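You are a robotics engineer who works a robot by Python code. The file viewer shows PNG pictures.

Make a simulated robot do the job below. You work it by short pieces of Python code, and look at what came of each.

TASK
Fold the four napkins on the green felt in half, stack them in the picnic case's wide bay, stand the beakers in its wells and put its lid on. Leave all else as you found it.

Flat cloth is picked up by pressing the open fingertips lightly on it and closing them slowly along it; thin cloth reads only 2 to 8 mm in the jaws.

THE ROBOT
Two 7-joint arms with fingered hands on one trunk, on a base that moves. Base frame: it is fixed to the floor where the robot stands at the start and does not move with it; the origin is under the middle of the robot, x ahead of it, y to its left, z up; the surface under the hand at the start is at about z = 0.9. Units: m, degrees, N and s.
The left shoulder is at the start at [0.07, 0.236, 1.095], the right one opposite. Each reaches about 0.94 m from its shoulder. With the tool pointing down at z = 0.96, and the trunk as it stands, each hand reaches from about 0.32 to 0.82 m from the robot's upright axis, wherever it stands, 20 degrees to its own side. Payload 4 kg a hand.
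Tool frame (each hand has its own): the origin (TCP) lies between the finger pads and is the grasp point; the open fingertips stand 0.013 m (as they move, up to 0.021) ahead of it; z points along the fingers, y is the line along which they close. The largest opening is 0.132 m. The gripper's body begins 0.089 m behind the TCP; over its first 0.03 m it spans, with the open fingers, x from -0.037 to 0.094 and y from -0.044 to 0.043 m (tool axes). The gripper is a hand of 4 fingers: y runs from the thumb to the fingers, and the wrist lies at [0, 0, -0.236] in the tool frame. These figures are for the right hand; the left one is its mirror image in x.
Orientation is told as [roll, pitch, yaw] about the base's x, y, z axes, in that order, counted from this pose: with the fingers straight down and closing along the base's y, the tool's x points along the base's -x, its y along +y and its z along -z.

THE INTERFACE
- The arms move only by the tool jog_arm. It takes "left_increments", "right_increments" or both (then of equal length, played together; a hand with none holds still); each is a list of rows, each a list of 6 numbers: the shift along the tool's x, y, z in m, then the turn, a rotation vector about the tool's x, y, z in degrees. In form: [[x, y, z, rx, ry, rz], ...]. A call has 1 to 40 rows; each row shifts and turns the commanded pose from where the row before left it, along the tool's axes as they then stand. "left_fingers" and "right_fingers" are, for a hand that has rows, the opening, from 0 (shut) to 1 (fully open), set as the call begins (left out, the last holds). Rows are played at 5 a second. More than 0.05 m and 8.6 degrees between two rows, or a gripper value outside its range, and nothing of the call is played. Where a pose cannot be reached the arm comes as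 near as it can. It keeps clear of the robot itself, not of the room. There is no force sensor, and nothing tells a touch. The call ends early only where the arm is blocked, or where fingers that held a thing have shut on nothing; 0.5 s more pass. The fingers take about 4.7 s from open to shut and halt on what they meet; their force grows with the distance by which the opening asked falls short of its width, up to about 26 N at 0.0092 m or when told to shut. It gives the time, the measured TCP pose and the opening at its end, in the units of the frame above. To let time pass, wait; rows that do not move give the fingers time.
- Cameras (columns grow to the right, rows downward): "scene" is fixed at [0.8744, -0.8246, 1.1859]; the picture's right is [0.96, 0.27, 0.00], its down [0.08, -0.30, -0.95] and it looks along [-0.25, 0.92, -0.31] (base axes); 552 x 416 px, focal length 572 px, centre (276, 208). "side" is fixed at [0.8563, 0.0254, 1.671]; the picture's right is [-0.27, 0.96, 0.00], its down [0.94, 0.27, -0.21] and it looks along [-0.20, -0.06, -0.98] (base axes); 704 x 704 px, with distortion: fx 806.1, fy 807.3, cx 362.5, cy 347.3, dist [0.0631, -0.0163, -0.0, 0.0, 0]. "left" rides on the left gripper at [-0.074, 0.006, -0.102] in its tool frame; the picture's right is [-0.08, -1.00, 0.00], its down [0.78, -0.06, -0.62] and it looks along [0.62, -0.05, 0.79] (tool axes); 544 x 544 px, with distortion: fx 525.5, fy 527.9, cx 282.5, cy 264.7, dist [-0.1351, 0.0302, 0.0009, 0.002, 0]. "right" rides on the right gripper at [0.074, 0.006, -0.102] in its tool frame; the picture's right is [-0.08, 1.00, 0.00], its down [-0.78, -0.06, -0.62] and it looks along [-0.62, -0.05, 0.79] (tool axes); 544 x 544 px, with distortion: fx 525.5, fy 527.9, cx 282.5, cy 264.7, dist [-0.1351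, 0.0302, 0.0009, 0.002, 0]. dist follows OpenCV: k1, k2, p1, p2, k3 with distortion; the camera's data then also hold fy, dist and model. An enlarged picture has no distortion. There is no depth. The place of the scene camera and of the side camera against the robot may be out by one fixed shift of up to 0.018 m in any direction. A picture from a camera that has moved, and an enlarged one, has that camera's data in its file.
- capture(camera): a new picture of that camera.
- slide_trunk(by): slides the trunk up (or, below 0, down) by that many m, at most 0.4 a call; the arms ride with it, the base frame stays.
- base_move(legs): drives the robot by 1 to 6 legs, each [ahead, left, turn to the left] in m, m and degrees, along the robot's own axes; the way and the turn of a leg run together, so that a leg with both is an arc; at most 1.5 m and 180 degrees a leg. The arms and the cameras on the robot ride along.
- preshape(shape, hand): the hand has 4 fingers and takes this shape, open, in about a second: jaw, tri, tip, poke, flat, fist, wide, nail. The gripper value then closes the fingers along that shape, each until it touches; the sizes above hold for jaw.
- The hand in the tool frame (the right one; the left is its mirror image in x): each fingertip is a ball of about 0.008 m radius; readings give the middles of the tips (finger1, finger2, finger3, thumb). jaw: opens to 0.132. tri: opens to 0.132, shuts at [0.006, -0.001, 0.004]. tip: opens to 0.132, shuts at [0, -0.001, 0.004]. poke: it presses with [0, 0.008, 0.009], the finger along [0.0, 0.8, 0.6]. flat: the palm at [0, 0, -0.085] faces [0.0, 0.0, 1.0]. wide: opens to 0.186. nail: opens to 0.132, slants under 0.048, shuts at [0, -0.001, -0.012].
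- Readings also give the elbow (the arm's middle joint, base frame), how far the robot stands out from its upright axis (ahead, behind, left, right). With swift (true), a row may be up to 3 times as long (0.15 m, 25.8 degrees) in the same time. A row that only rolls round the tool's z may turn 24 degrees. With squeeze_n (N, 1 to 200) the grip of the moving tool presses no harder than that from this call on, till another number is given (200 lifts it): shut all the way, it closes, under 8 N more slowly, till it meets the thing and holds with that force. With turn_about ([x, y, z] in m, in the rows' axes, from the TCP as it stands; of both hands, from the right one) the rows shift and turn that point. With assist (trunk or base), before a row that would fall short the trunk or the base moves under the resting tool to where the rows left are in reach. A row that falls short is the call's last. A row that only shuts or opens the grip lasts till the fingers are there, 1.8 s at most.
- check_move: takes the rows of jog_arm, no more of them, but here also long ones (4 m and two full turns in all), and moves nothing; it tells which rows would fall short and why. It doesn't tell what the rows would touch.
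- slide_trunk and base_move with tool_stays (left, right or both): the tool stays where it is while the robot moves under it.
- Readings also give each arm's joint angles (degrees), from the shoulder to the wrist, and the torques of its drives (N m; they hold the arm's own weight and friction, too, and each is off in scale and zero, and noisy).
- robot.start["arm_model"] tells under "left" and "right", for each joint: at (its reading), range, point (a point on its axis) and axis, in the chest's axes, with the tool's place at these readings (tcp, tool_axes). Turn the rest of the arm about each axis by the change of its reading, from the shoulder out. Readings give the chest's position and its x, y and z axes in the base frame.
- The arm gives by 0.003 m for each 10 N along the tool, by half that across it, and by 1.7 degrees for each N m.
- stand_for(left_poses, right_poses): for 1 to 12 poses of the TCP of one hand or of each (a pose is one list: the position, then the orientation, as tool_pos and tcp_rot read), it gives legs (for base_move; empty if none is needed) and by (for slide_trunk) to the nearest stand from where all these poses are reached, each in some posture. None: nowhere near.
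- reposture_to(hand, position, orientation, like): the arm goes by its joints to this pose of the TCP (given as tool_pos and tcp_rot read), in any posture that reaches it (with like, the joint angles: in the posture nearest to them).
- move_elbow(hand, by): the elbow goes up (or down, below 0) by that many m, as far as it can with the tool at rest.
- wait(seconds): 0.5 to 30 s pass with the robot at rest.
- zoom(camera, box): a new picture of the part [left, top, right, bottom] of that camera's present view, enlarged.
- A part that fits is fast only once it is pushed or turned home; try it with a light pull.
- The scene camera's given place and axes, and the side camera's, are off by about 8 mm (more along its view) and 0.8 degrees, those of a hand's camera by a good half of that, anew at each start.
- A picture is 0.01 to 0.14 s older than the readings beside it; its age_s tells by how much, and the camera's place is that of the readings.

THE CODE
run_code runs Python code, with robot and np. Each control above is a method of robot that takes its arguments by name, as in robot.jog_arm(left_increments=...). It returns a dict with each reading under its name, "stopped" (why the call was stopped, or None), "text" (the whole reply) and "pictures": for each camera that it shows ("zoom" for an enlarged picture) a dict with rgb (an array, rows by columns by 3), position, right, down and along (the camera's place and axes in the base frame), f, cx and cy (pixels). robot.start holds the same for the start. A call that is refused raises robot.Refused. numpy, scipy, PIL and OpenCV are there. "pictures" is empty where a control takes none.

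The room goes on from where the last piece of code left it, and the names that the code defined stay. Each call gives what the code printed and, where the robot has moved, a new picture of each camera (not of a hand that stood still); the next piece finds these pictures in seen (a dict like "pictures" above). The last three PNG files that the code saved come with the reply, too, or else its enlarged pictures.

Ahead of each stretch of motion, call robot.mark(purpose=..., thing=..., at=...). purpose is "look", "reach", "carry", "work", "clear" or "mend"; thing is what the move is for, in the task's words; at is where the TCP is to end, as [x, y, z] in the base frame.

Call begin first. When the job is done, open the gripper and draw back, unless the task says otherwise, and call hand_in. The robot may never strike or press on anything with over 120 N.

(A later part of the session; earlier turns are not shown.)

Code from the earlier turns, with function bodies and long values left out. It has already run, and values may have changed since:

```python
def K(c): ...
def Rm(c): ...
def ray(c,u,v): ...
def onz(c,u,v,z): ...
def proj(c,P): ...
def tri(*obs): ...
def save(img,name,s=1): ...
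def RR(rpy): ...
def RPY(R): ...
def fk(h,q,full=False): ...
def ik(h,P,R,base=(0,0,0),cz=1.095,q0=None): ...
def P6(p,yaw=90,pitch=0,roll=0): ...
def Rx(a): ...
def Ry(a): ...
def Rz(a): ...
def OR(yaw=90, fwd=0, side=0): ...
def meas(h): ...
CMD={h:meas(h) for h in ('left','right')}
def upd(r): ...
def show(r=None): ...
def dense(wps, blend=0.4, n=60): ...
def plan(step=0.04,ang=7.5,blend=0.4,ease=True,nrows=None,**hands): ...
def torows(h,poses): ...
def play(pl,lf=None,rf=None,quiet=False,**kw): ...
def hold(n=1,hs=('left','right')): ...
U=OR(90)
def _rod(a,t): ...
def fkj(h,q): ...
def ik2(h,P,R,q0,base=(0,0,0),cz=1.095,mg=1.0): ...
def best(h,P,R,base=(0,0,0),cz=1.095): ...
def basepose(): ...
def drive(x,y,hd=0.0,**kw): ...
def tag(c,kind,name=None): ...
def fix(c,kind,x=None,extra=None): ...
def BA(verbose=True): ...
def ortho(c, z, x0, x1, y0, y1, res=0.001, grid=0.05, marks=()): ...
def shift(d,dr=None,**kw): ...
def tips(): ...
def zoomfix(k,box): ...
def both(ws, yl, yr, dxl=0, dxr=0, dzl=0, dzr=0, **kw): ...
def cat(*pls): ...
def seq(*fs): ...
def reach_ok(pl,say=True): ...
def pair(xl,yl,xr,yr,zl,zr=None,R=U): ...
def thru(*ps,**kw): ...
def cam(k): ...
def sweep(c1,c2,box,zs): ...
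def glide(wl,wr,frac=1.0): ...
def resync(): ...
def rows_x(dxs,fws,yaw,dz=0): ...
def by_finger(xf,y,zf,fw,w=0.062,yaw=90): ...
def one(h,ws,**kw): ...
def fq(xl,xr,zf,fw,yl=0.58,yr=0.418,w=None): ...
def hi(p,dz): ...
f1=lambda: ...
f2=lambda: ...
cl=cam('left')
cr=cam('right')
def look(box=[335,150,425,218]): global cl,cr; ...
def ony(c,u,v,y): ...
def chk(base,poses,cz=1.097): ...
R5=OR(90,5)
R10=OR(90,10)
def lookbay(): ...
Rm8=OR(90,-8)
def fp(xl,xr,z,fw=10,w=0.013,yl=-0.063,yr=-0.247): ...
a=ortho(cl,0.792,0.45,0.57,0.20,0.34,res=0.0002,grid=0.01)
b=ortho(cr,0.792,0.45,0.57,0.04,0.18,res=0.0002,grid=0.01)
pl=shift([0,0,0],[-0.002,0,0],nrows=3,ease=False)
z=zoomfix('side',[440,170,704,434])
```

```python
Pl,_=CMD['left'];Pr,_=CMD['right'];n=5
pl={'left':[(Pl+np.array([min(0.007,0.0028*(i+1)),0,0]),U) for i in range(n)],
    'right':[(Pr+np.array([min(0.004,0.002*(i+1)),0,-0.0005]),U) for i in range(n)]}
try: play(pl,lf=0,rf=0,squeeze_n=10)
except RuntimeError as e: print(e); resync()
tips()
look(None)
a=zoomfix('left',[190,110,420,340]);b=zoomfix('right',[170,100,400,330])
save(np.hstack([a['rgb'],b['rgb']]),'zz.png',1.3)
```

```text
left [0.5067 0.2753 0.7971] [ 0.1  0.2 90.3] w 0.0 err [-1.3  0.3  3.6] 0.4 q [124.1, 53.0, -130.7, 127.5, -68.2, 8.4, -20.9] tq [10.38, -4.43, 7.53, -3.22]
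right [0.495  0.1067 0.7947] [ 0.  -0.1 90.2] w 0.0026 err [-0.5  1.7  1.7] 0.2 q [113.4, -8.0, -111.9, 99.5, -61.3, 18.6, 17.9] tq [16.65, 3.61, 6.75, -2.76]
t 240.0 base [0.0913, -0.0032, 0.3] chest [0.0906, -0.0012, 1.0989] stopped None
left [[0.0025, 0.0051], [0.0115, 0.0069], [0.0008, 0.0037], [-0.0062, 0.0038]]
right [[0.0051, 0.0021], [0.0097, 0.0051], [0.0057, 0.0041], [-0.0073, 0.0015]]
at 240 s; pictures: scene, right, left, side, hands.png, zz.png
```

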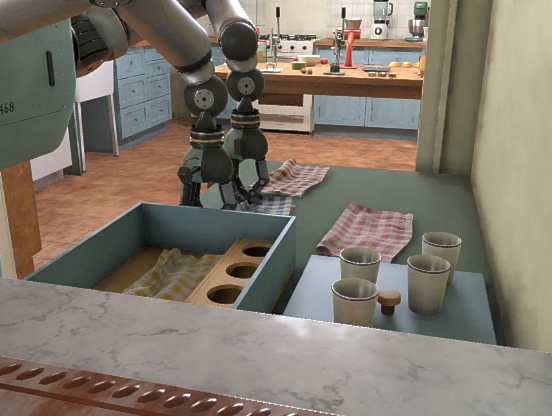

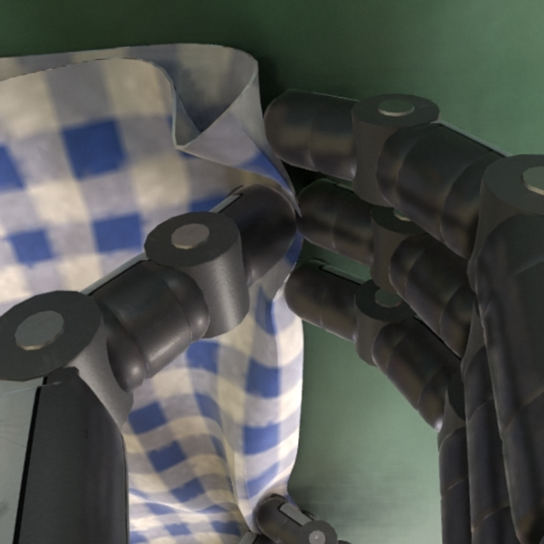

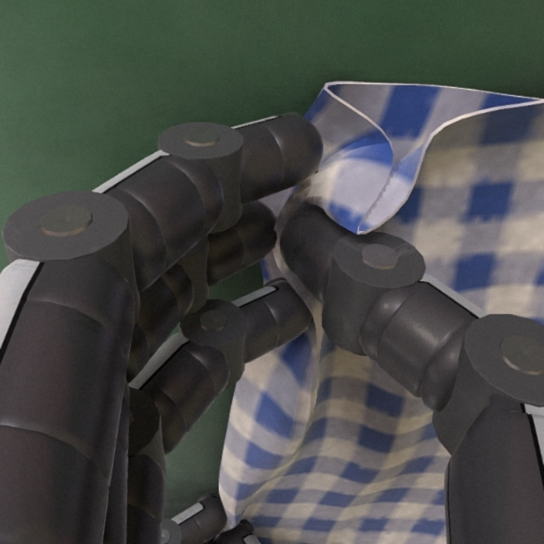

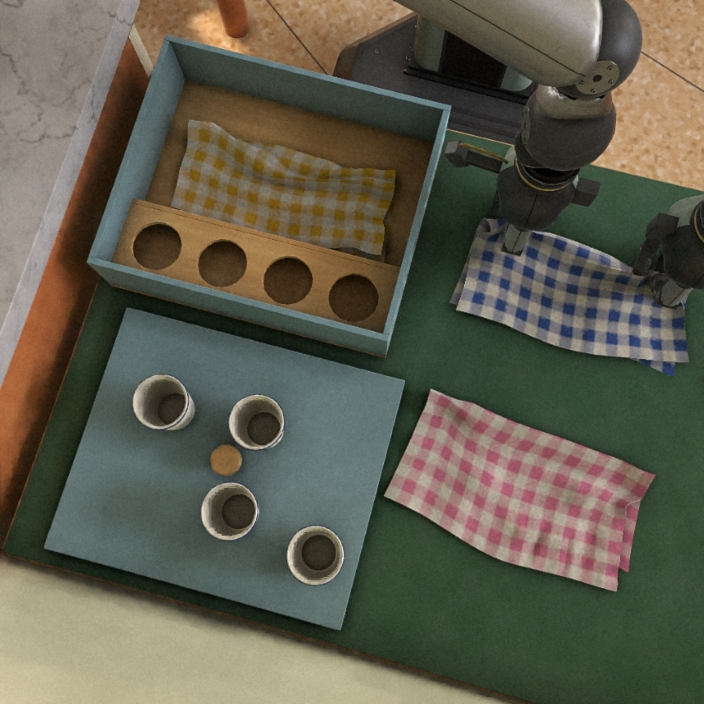

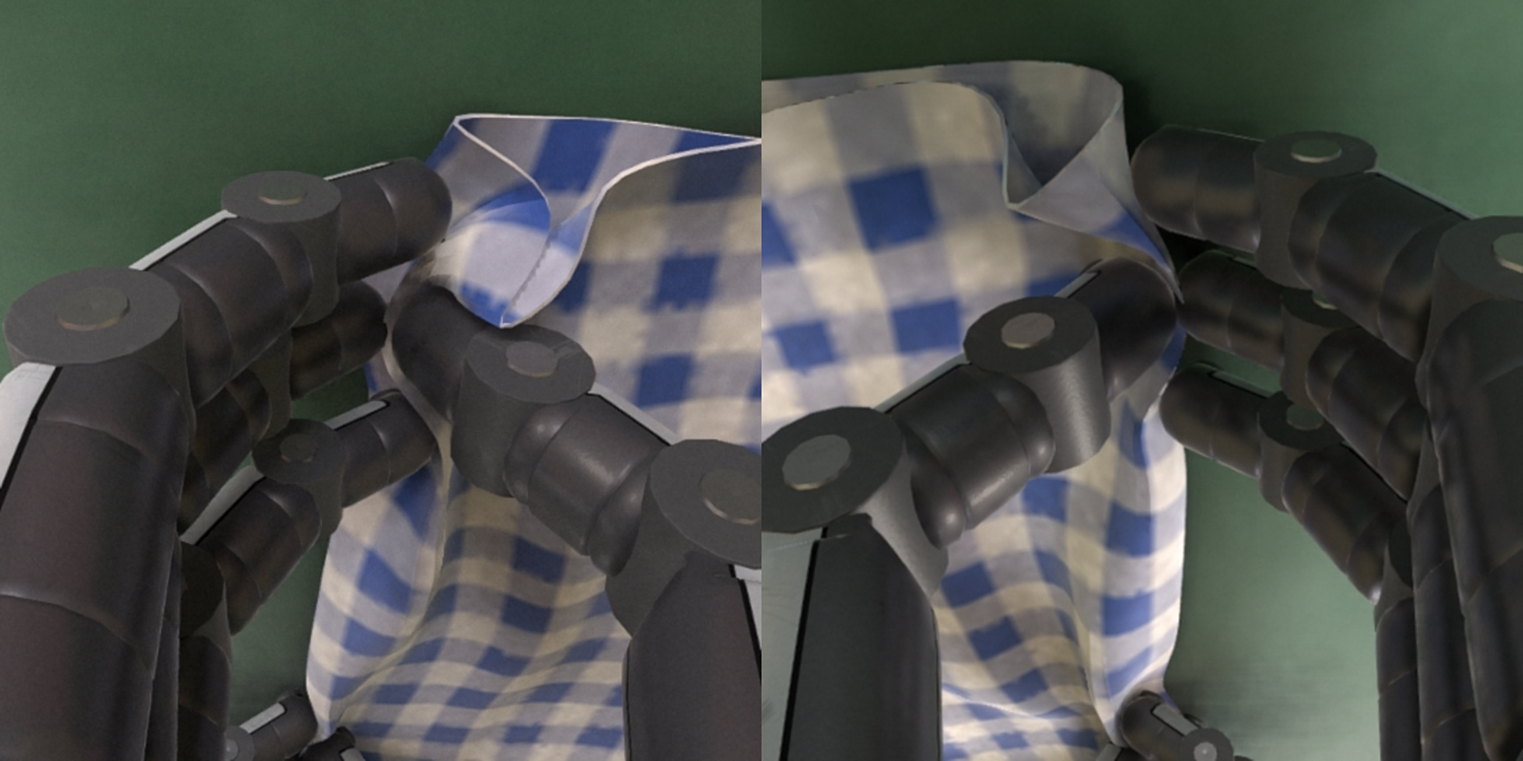

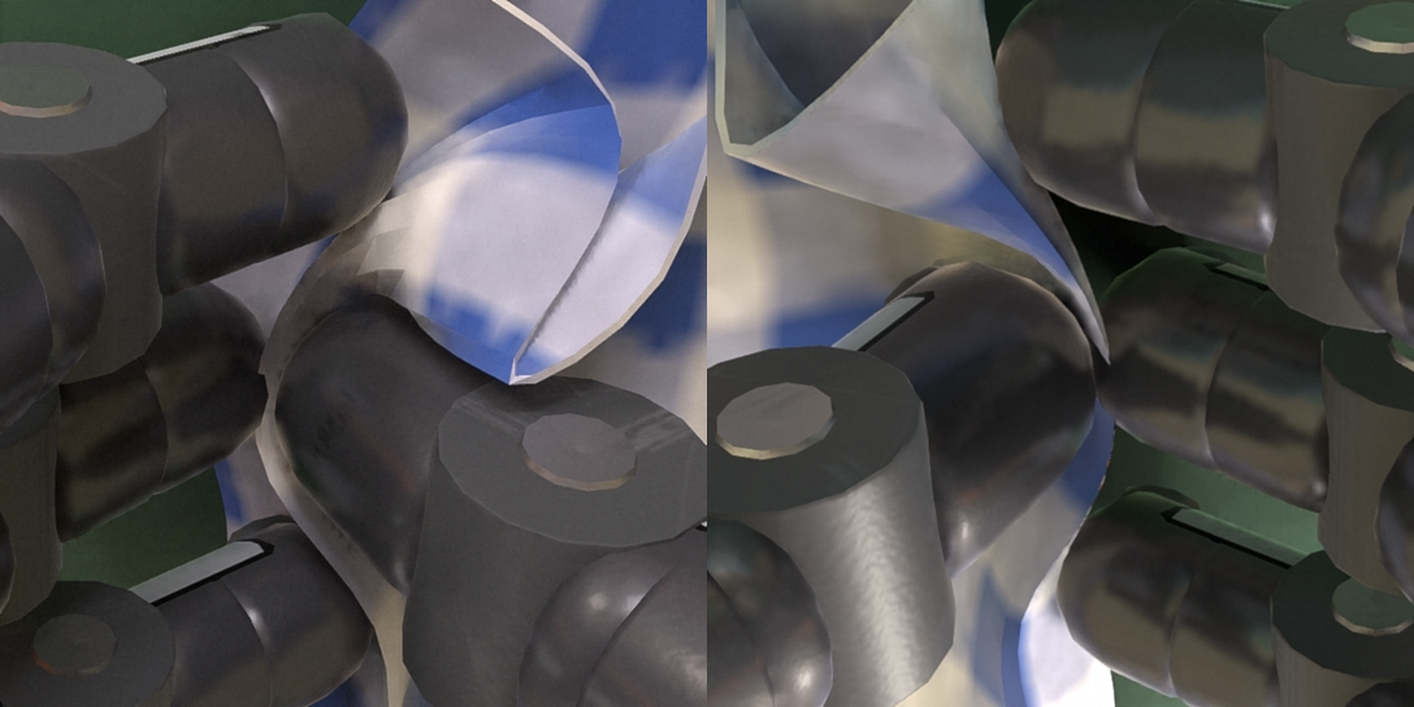

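```python
robot.mark(purpose='carry',thing='blue napkin',at=[0.49,-0.073,0.825])
pl=seq(lambda:shift([0,0,0.012],nrows=2,ease=False),lambda:thru(pair(0.512,0.275,0.505,0.105,0.87,0.87,U),pair(0.52,0.275,0.52,0.105,0.93,0.93,U),step=0.03))
play(pl,lf=0,rf=0)
tips()
look([180,80,360,240])
z=zoomfix('side',[440,120,704,434]);save(z['rgb'],'side.png',1.3)
```

```text
left [0.52   0.2755 0.9307] [-0.1  0.3 90.2] w 0.0 err [0.  0.5 0.7] 0.4 q [142.8, 50.4, -128.3, 124.3, -76.6, 28.5, -23.6] tq [11.59, -5.85, 9.04, -4.96]
right [0.5194 0.1067 0.9308] [ 0.   0.  90.1] w 0.002 err [-0.6  1.7  0.8] 0.1 q [126.3, -4.8, -104.2, 93.9, -69.5, 34.6, 10.7] tq [16.54, 4.84, 7.43, -4.63]
t 242.9 base [0.0913, -0.0032, 0.3] chest [0.0919, -0.0006, 1.0982] stopped None
left [[-0.0007, 0.0033], [0.0115, 0.0069], [-0.001, 0.0037], [-0.0051, 0.0024]]
right [[0.0036, 0.0026], [0.0097, 0.0051], [0.0029, 0.003], [-0.0073, 0.0015]]
at 244 s; pictures: scene, right, left, side, hands.png, z.png, side.png
```

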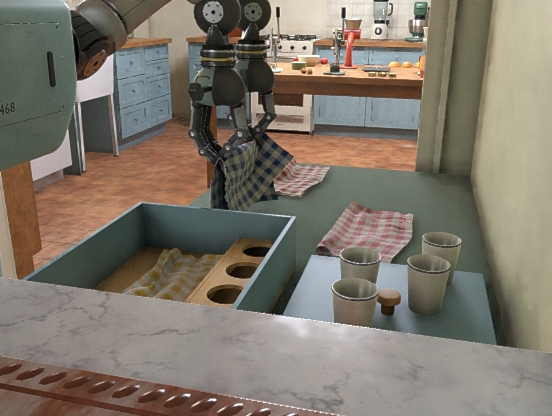

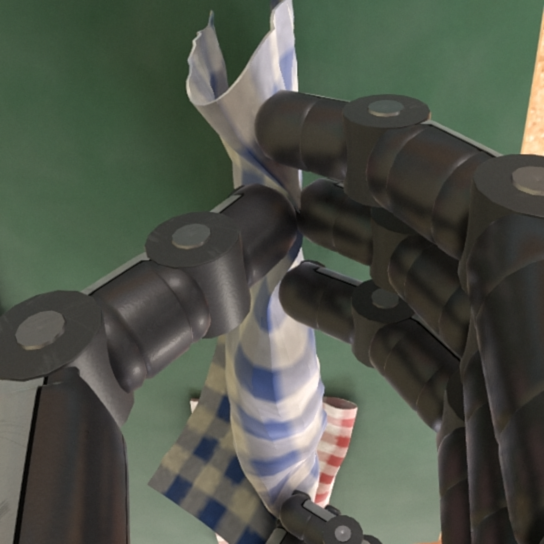

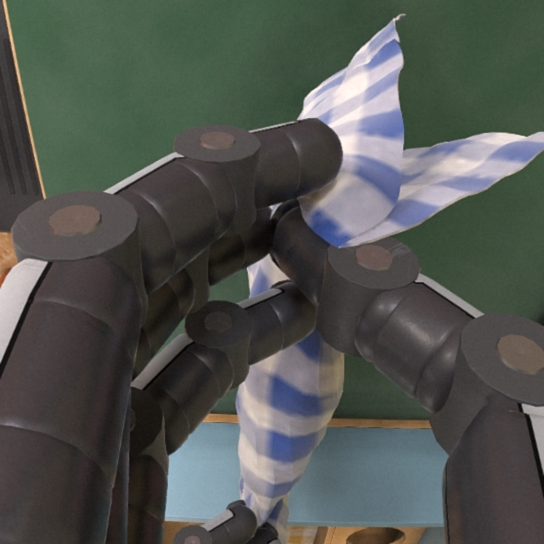

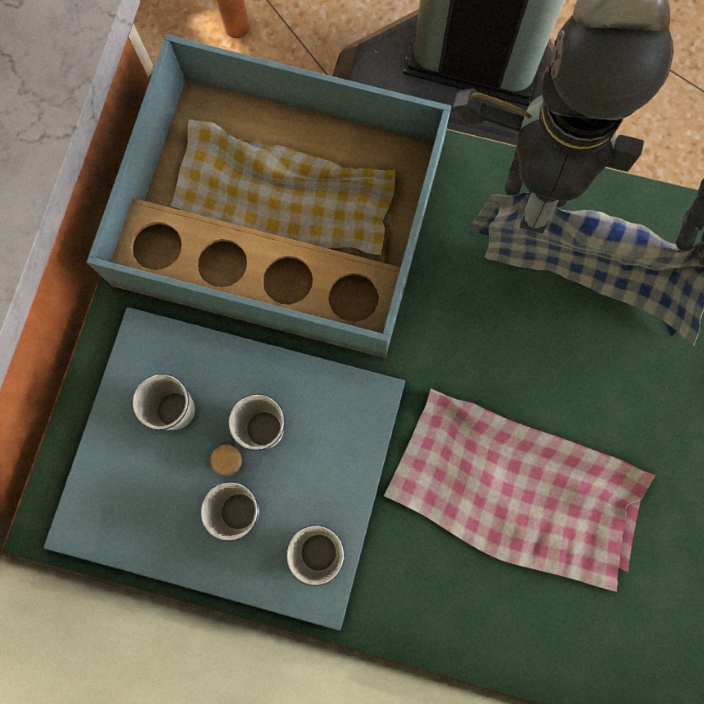

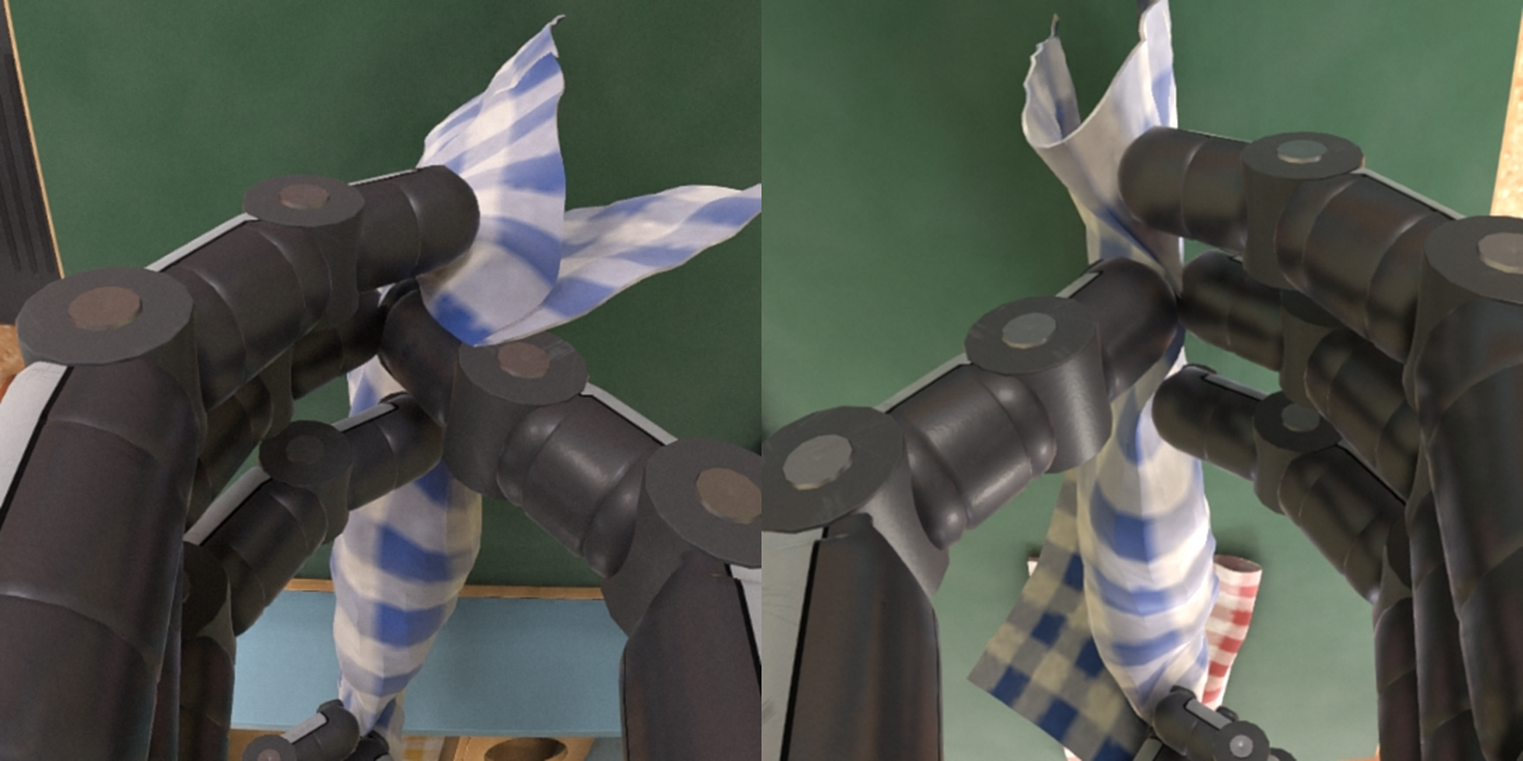

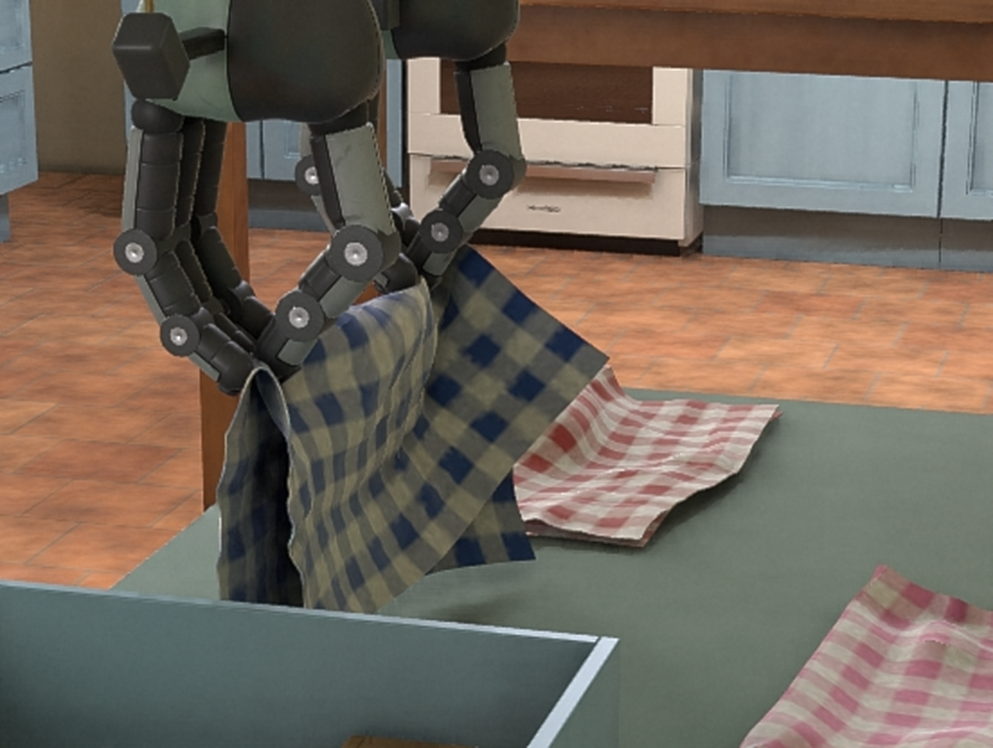

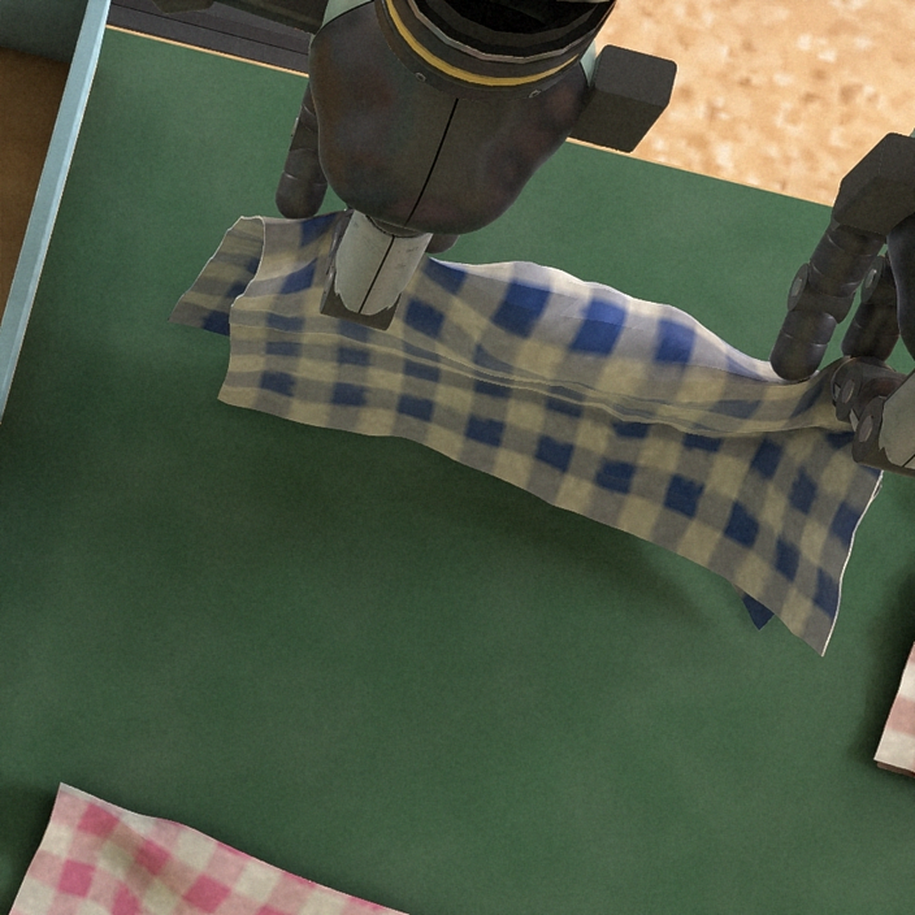

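```python
pl=thru(pair(0.545,0.25,0.545,0.08,1.025,1.025,U),pair(0.60,-0.05,0.60,-0.22,1.025,1.025,R5),pair(0.62,-0.073,0.62,-0.243,0.958,0.958,R10),step=0.04,blend=0.3)
print([ (np.round(p[0],3).tolist()) for p in pl['right']])
if reach_ok(pl): play(pl)
z=zoomfix('side',[100,60,460,420]);save(np.clip(z['rgb']*1.2,0,255),'side.png',1.3)
look([100,150,320,310])
```

```text
[[0.525, 0.1, 0.948], [0.534, 0.091, 0.984], [0.544, 0.072, 1.013], [0.553, 0.036, 1.023], [0.56, -0.002, 1.025], [0.567, -0.039, 1.025], [0.574, -0.077, 1.025], [0.581, -0.114, 1.025], [0.588, -0.152, 1.025], [0.595, -0.189, 1.022], [0.604, -0.224, 1.01], [0.615, -0.237, 0.975], [0.62, -0.243, 0.958]]
left [ 0.6197 -0.0711  0.9602] [-9.9  0.1 90.1] w 0.0 err [-0.3  1.9  2.2] 0.2 q [131.3, -2.9, -113.5, 87.7, -65.9, 32.1, 0.9] tq [16.25, 6.85, 7.78, -7.38]
right [ 0.62   -0.241   0.9589] [-10.    0.1  89.7] w 0.002 err [0.  2.  0.9] 0.3 q [140.5, 39.6, -128.0, 111.9, -69.7, 24.0, -23.3] tq [15.01, -6.22, 7.5, -4.34]
t 248.1 base [0.0913, -0.0032, 0.3] chest [0.092, -0.004, 1.0983] stopped None
at 248 s; pictures: scene, right, left, side, side.png, hands.png, z.png
```

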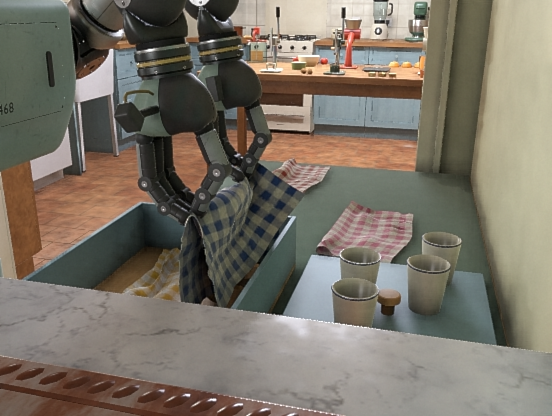

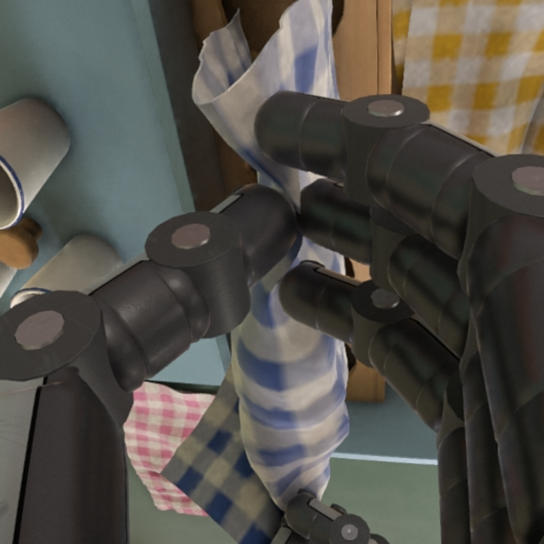

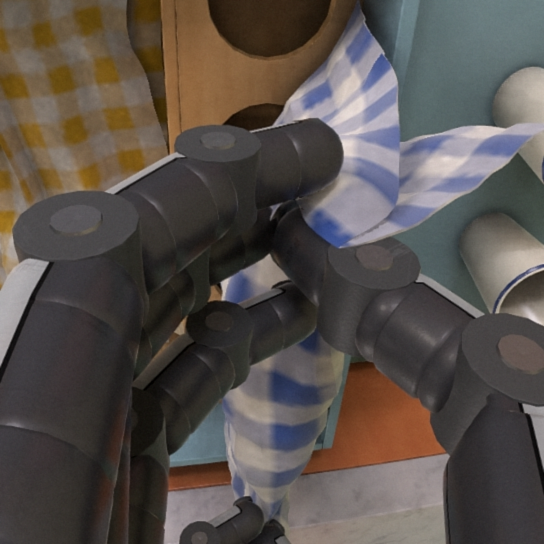

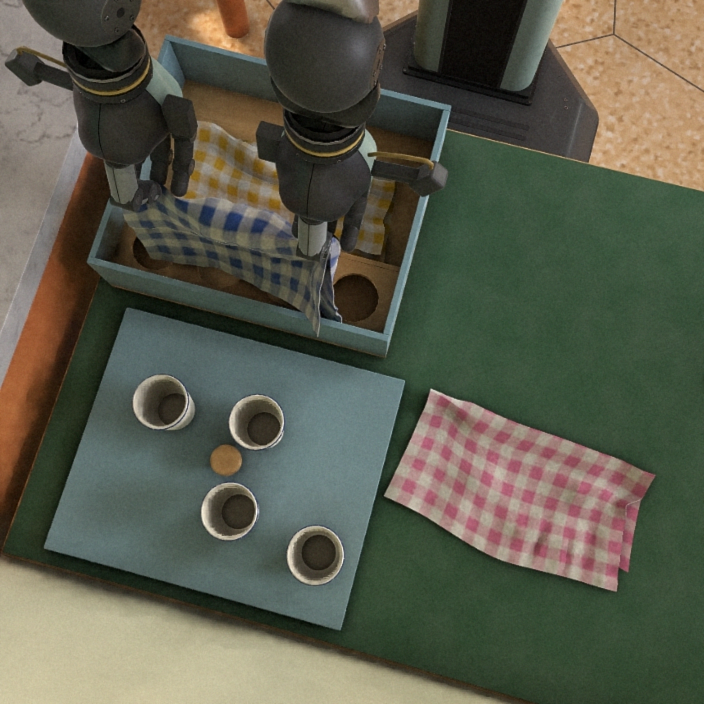

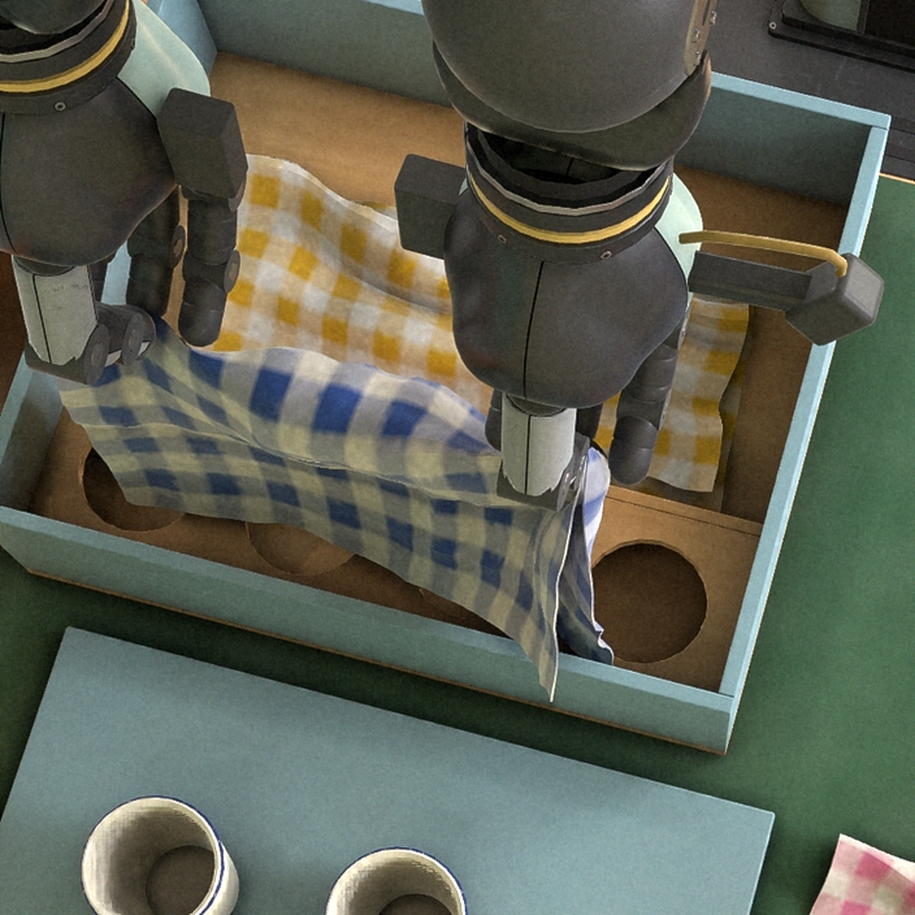

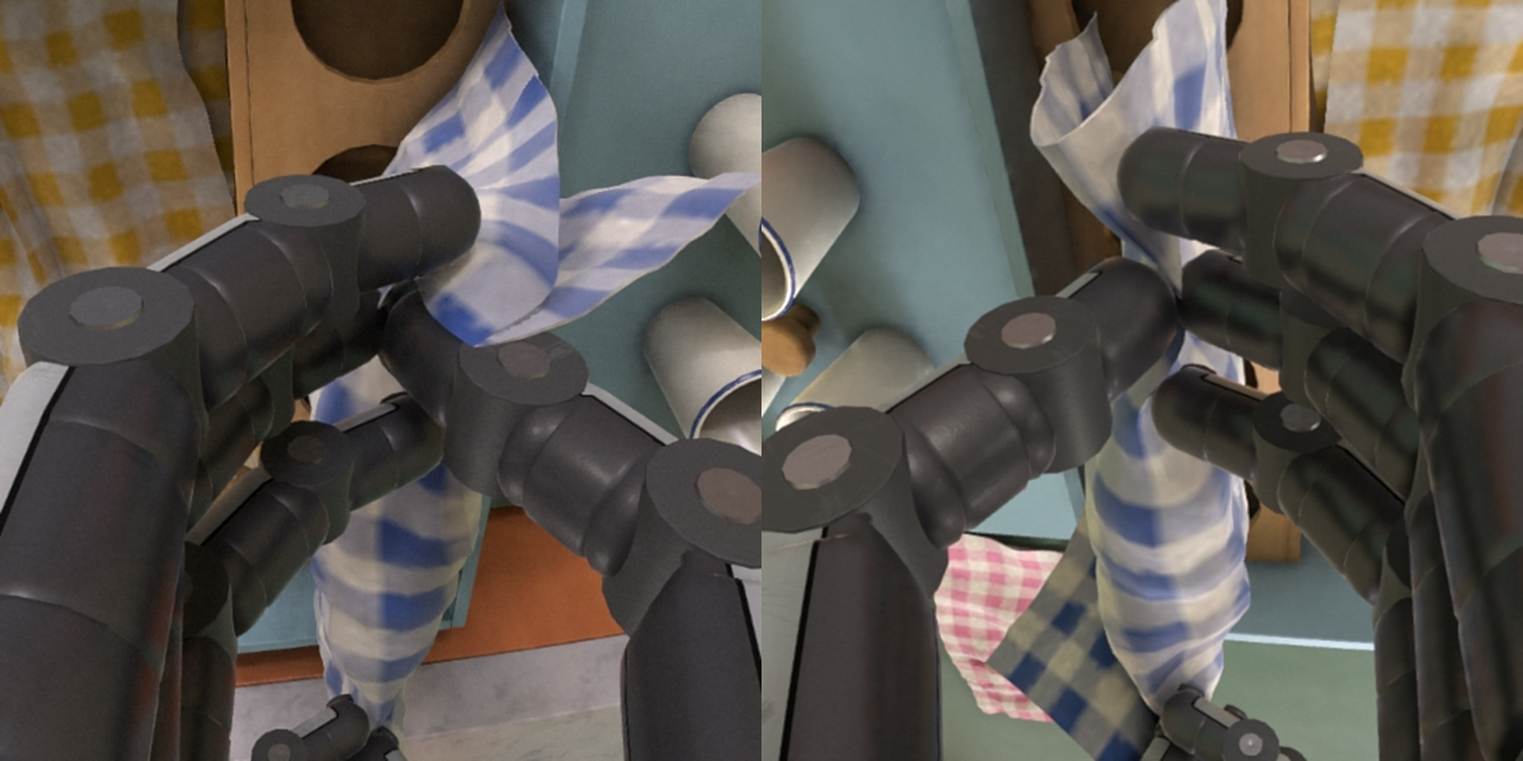

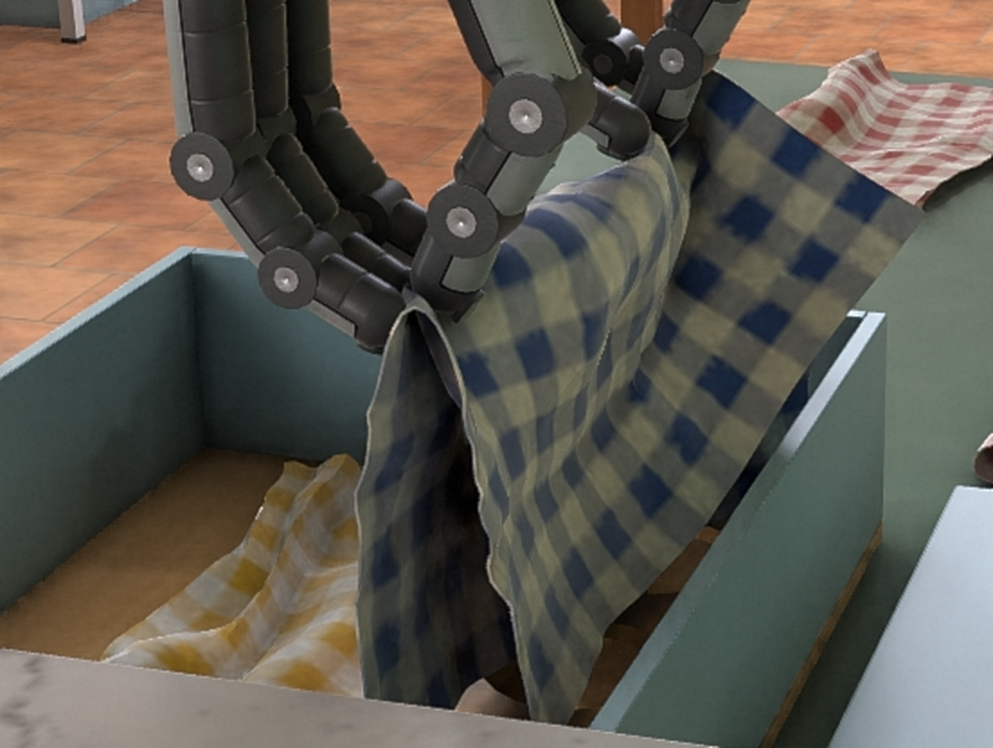

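```python
pl=both([(0.612,0.944,R10),(0.592,0.922,R10),(0.548,0.884,R10),(0.505,0.846,OR(90,5)),(0.477,0.823,U)],-0.074,-0.244,dxr=0.002,step=0.024,blend=0.5)
if reach_ok(pl): play(pl)
lookbay()
```

```text
left [ 0.4767 -0.0728  0.8242] [ 0.1  0.2 90.1] w 0.0 err [-0.3  1.2  1.2] 0.2 q [118.4, -1.6, -110.0, 109.8, -60.8, 19.7, 21.5] tq [15.25, 5.22, 8.75, -4.19]
right [ 0.479  -0.2424  0.8239] [ 0.1 -0.2 89.9] w 0.002 err [0.  1.6 0.9] 0.2 q [128.6, 49.5, -128.5, 135.2, -67.8, 11.8, -9.9] tq [12.89, -4.97, 7.05, -1.13]
t 251.0 base [0.0913, -0.0032, 0.3] chest [0.0917, -0.0044, 1.0979] stopped None
at 251 s; pictures: scene, right, left, side, side.png, hands.png, z.png
```

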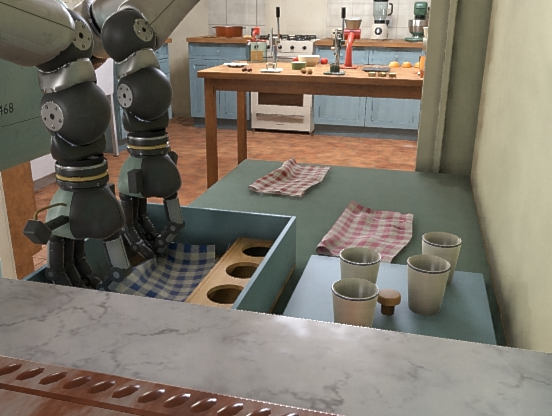

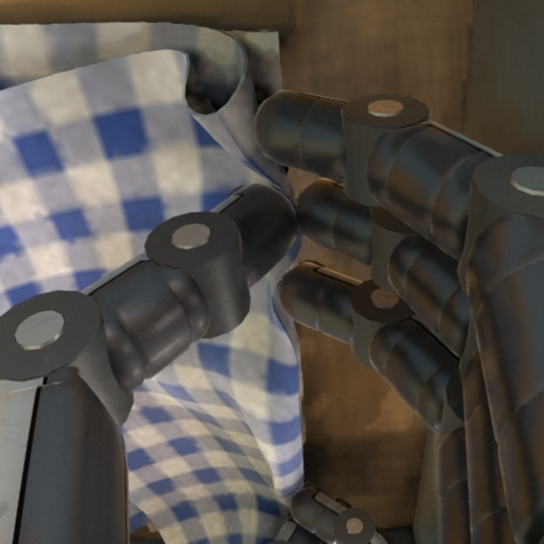

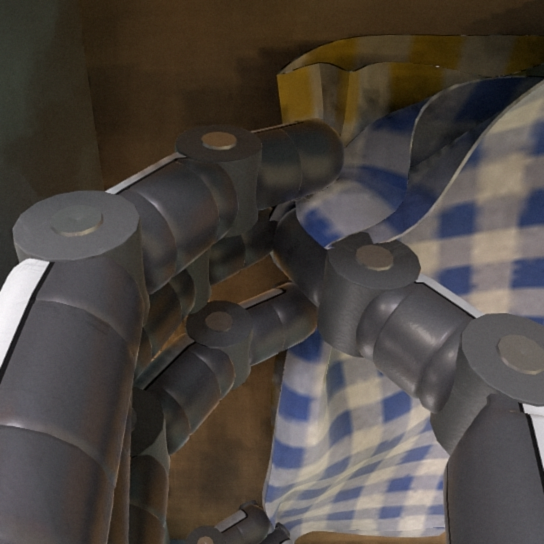

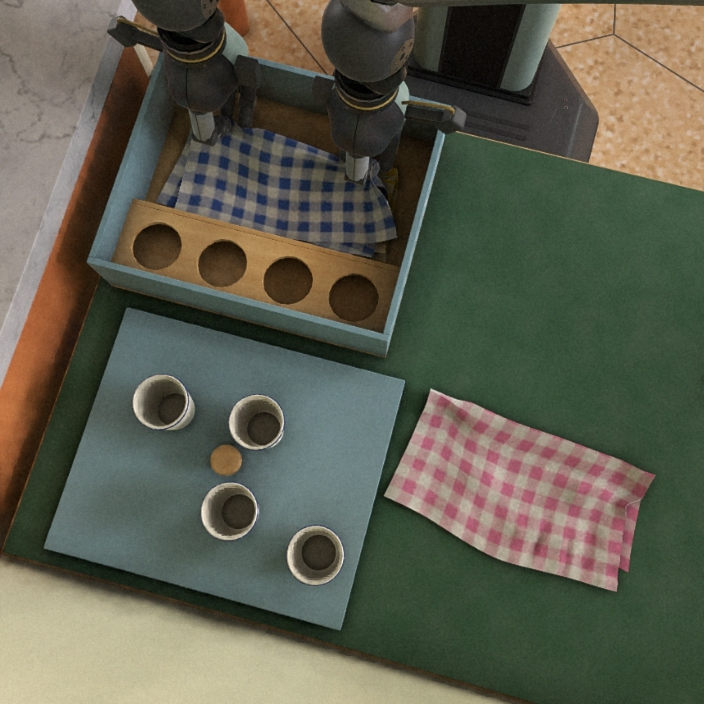

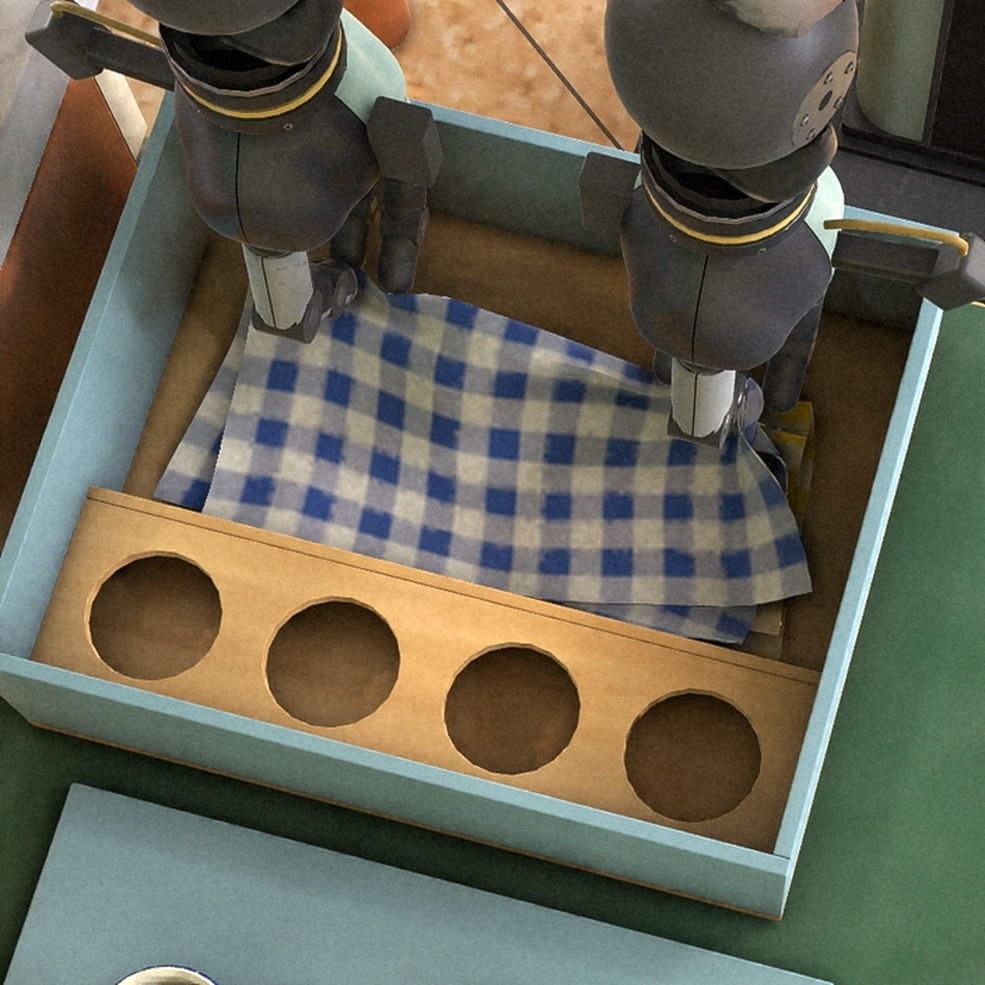

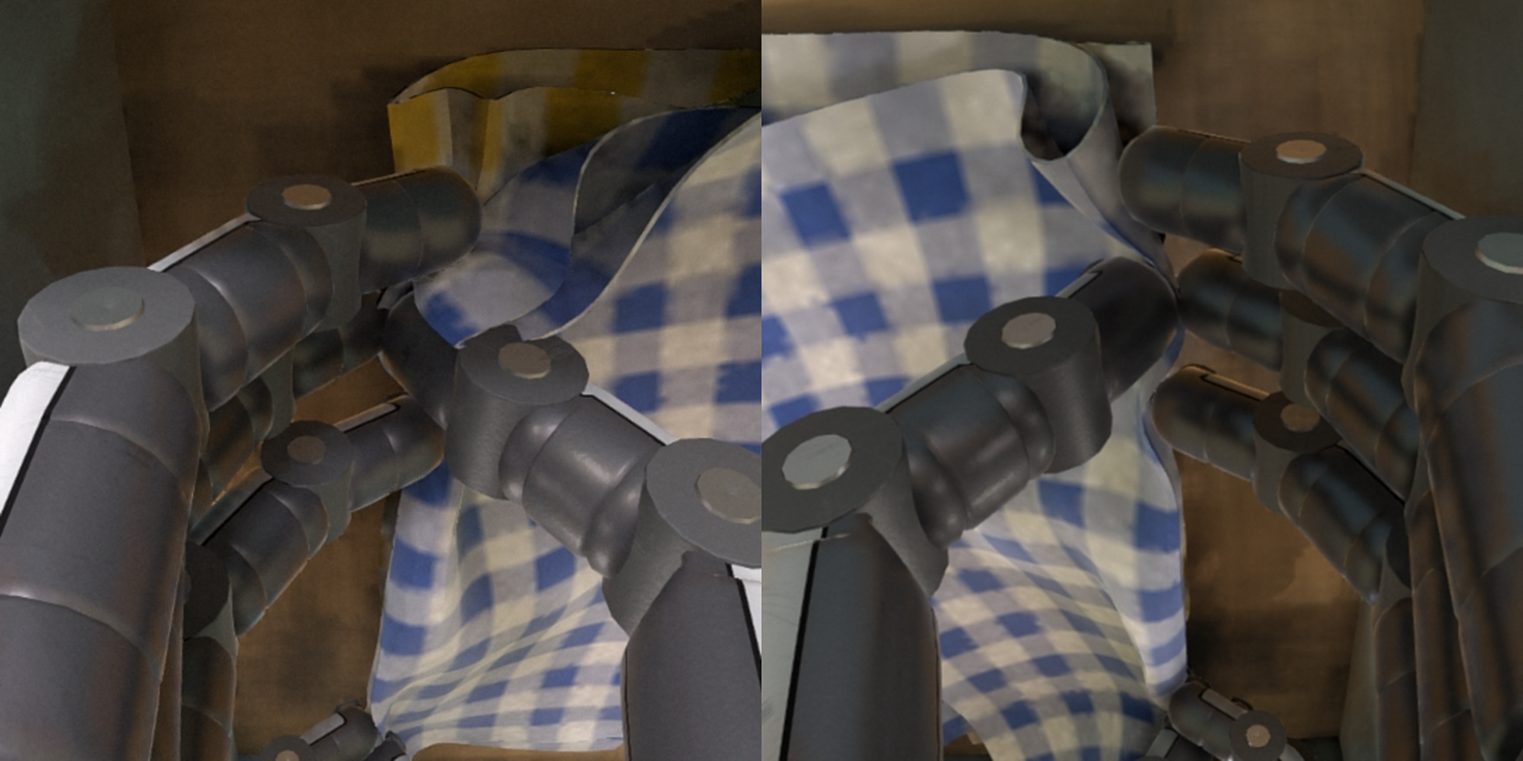

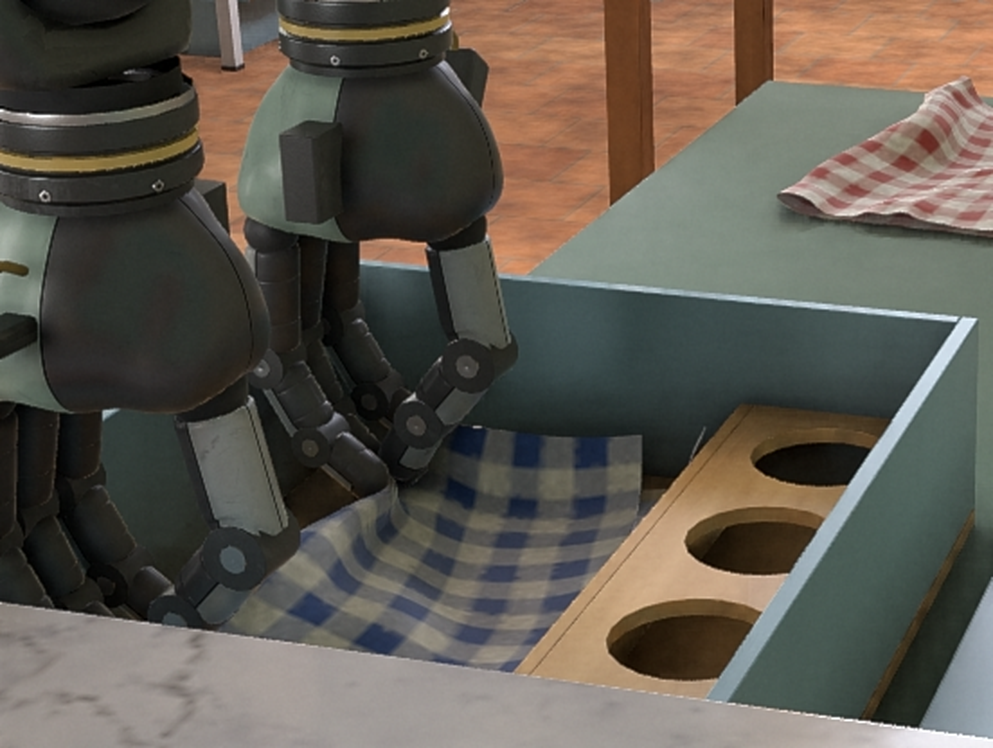

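```python
Rm6=OR(90,-6)
pl=both([(0.467,0.820,Rm6)],-0.074,-0.244,dxr=0.003,nrows=2,ease=False)
play(pl,quiet=True)
robot.mark(purpose='clear',thing='blue napkin',at=[0.49,-0.074,0.90])
pl=seq(lambda:both([(0.469,0.818,Rm8)],-0.074,-0.244,dxr=0.003,nrows=6,ease=False),
       lambda:both([(0.465,0.836,OR(90,-12)),(0.467,0.856,OR(90,-10)),(0.49,0.90,U)],-0.074,-0.244,dxr=0.003,step=0.022))
if reach_ok(pl): play(pl,lf=0.016/0.132,rf=0.016/0.132)
lookbay()
```

```text
left [ 0.4897 -0.0732  0.9007] [ 0.1  0.2 89.9] w 0.0162 err [-0.3  0.8  0.7] 0.2 q [126.1, 0.8, -105.8, 107.2, -64.0, 29.8, 18.1] tq [13.73, 5.67, 8.78, -5.15]
right [ 0.4929 -0.2428  0.9011] [ 0.1 -0.2 89.9] w 0.0152 err [-0.1  1.2  1.1] 0.2 q [137.6, 49.5, -123.7, 132.0, -73.7, 24.7, -12.5] tq [13.05, -6.32, 7.21, -2.91]
t 255.6 base [0.0913, -0.0032, 0.3] chest [0.0916, -0.0043, 1.098] stopped None
at 256 s; pictures: scene, right, left, side, side.png, hands.png, z.png
```

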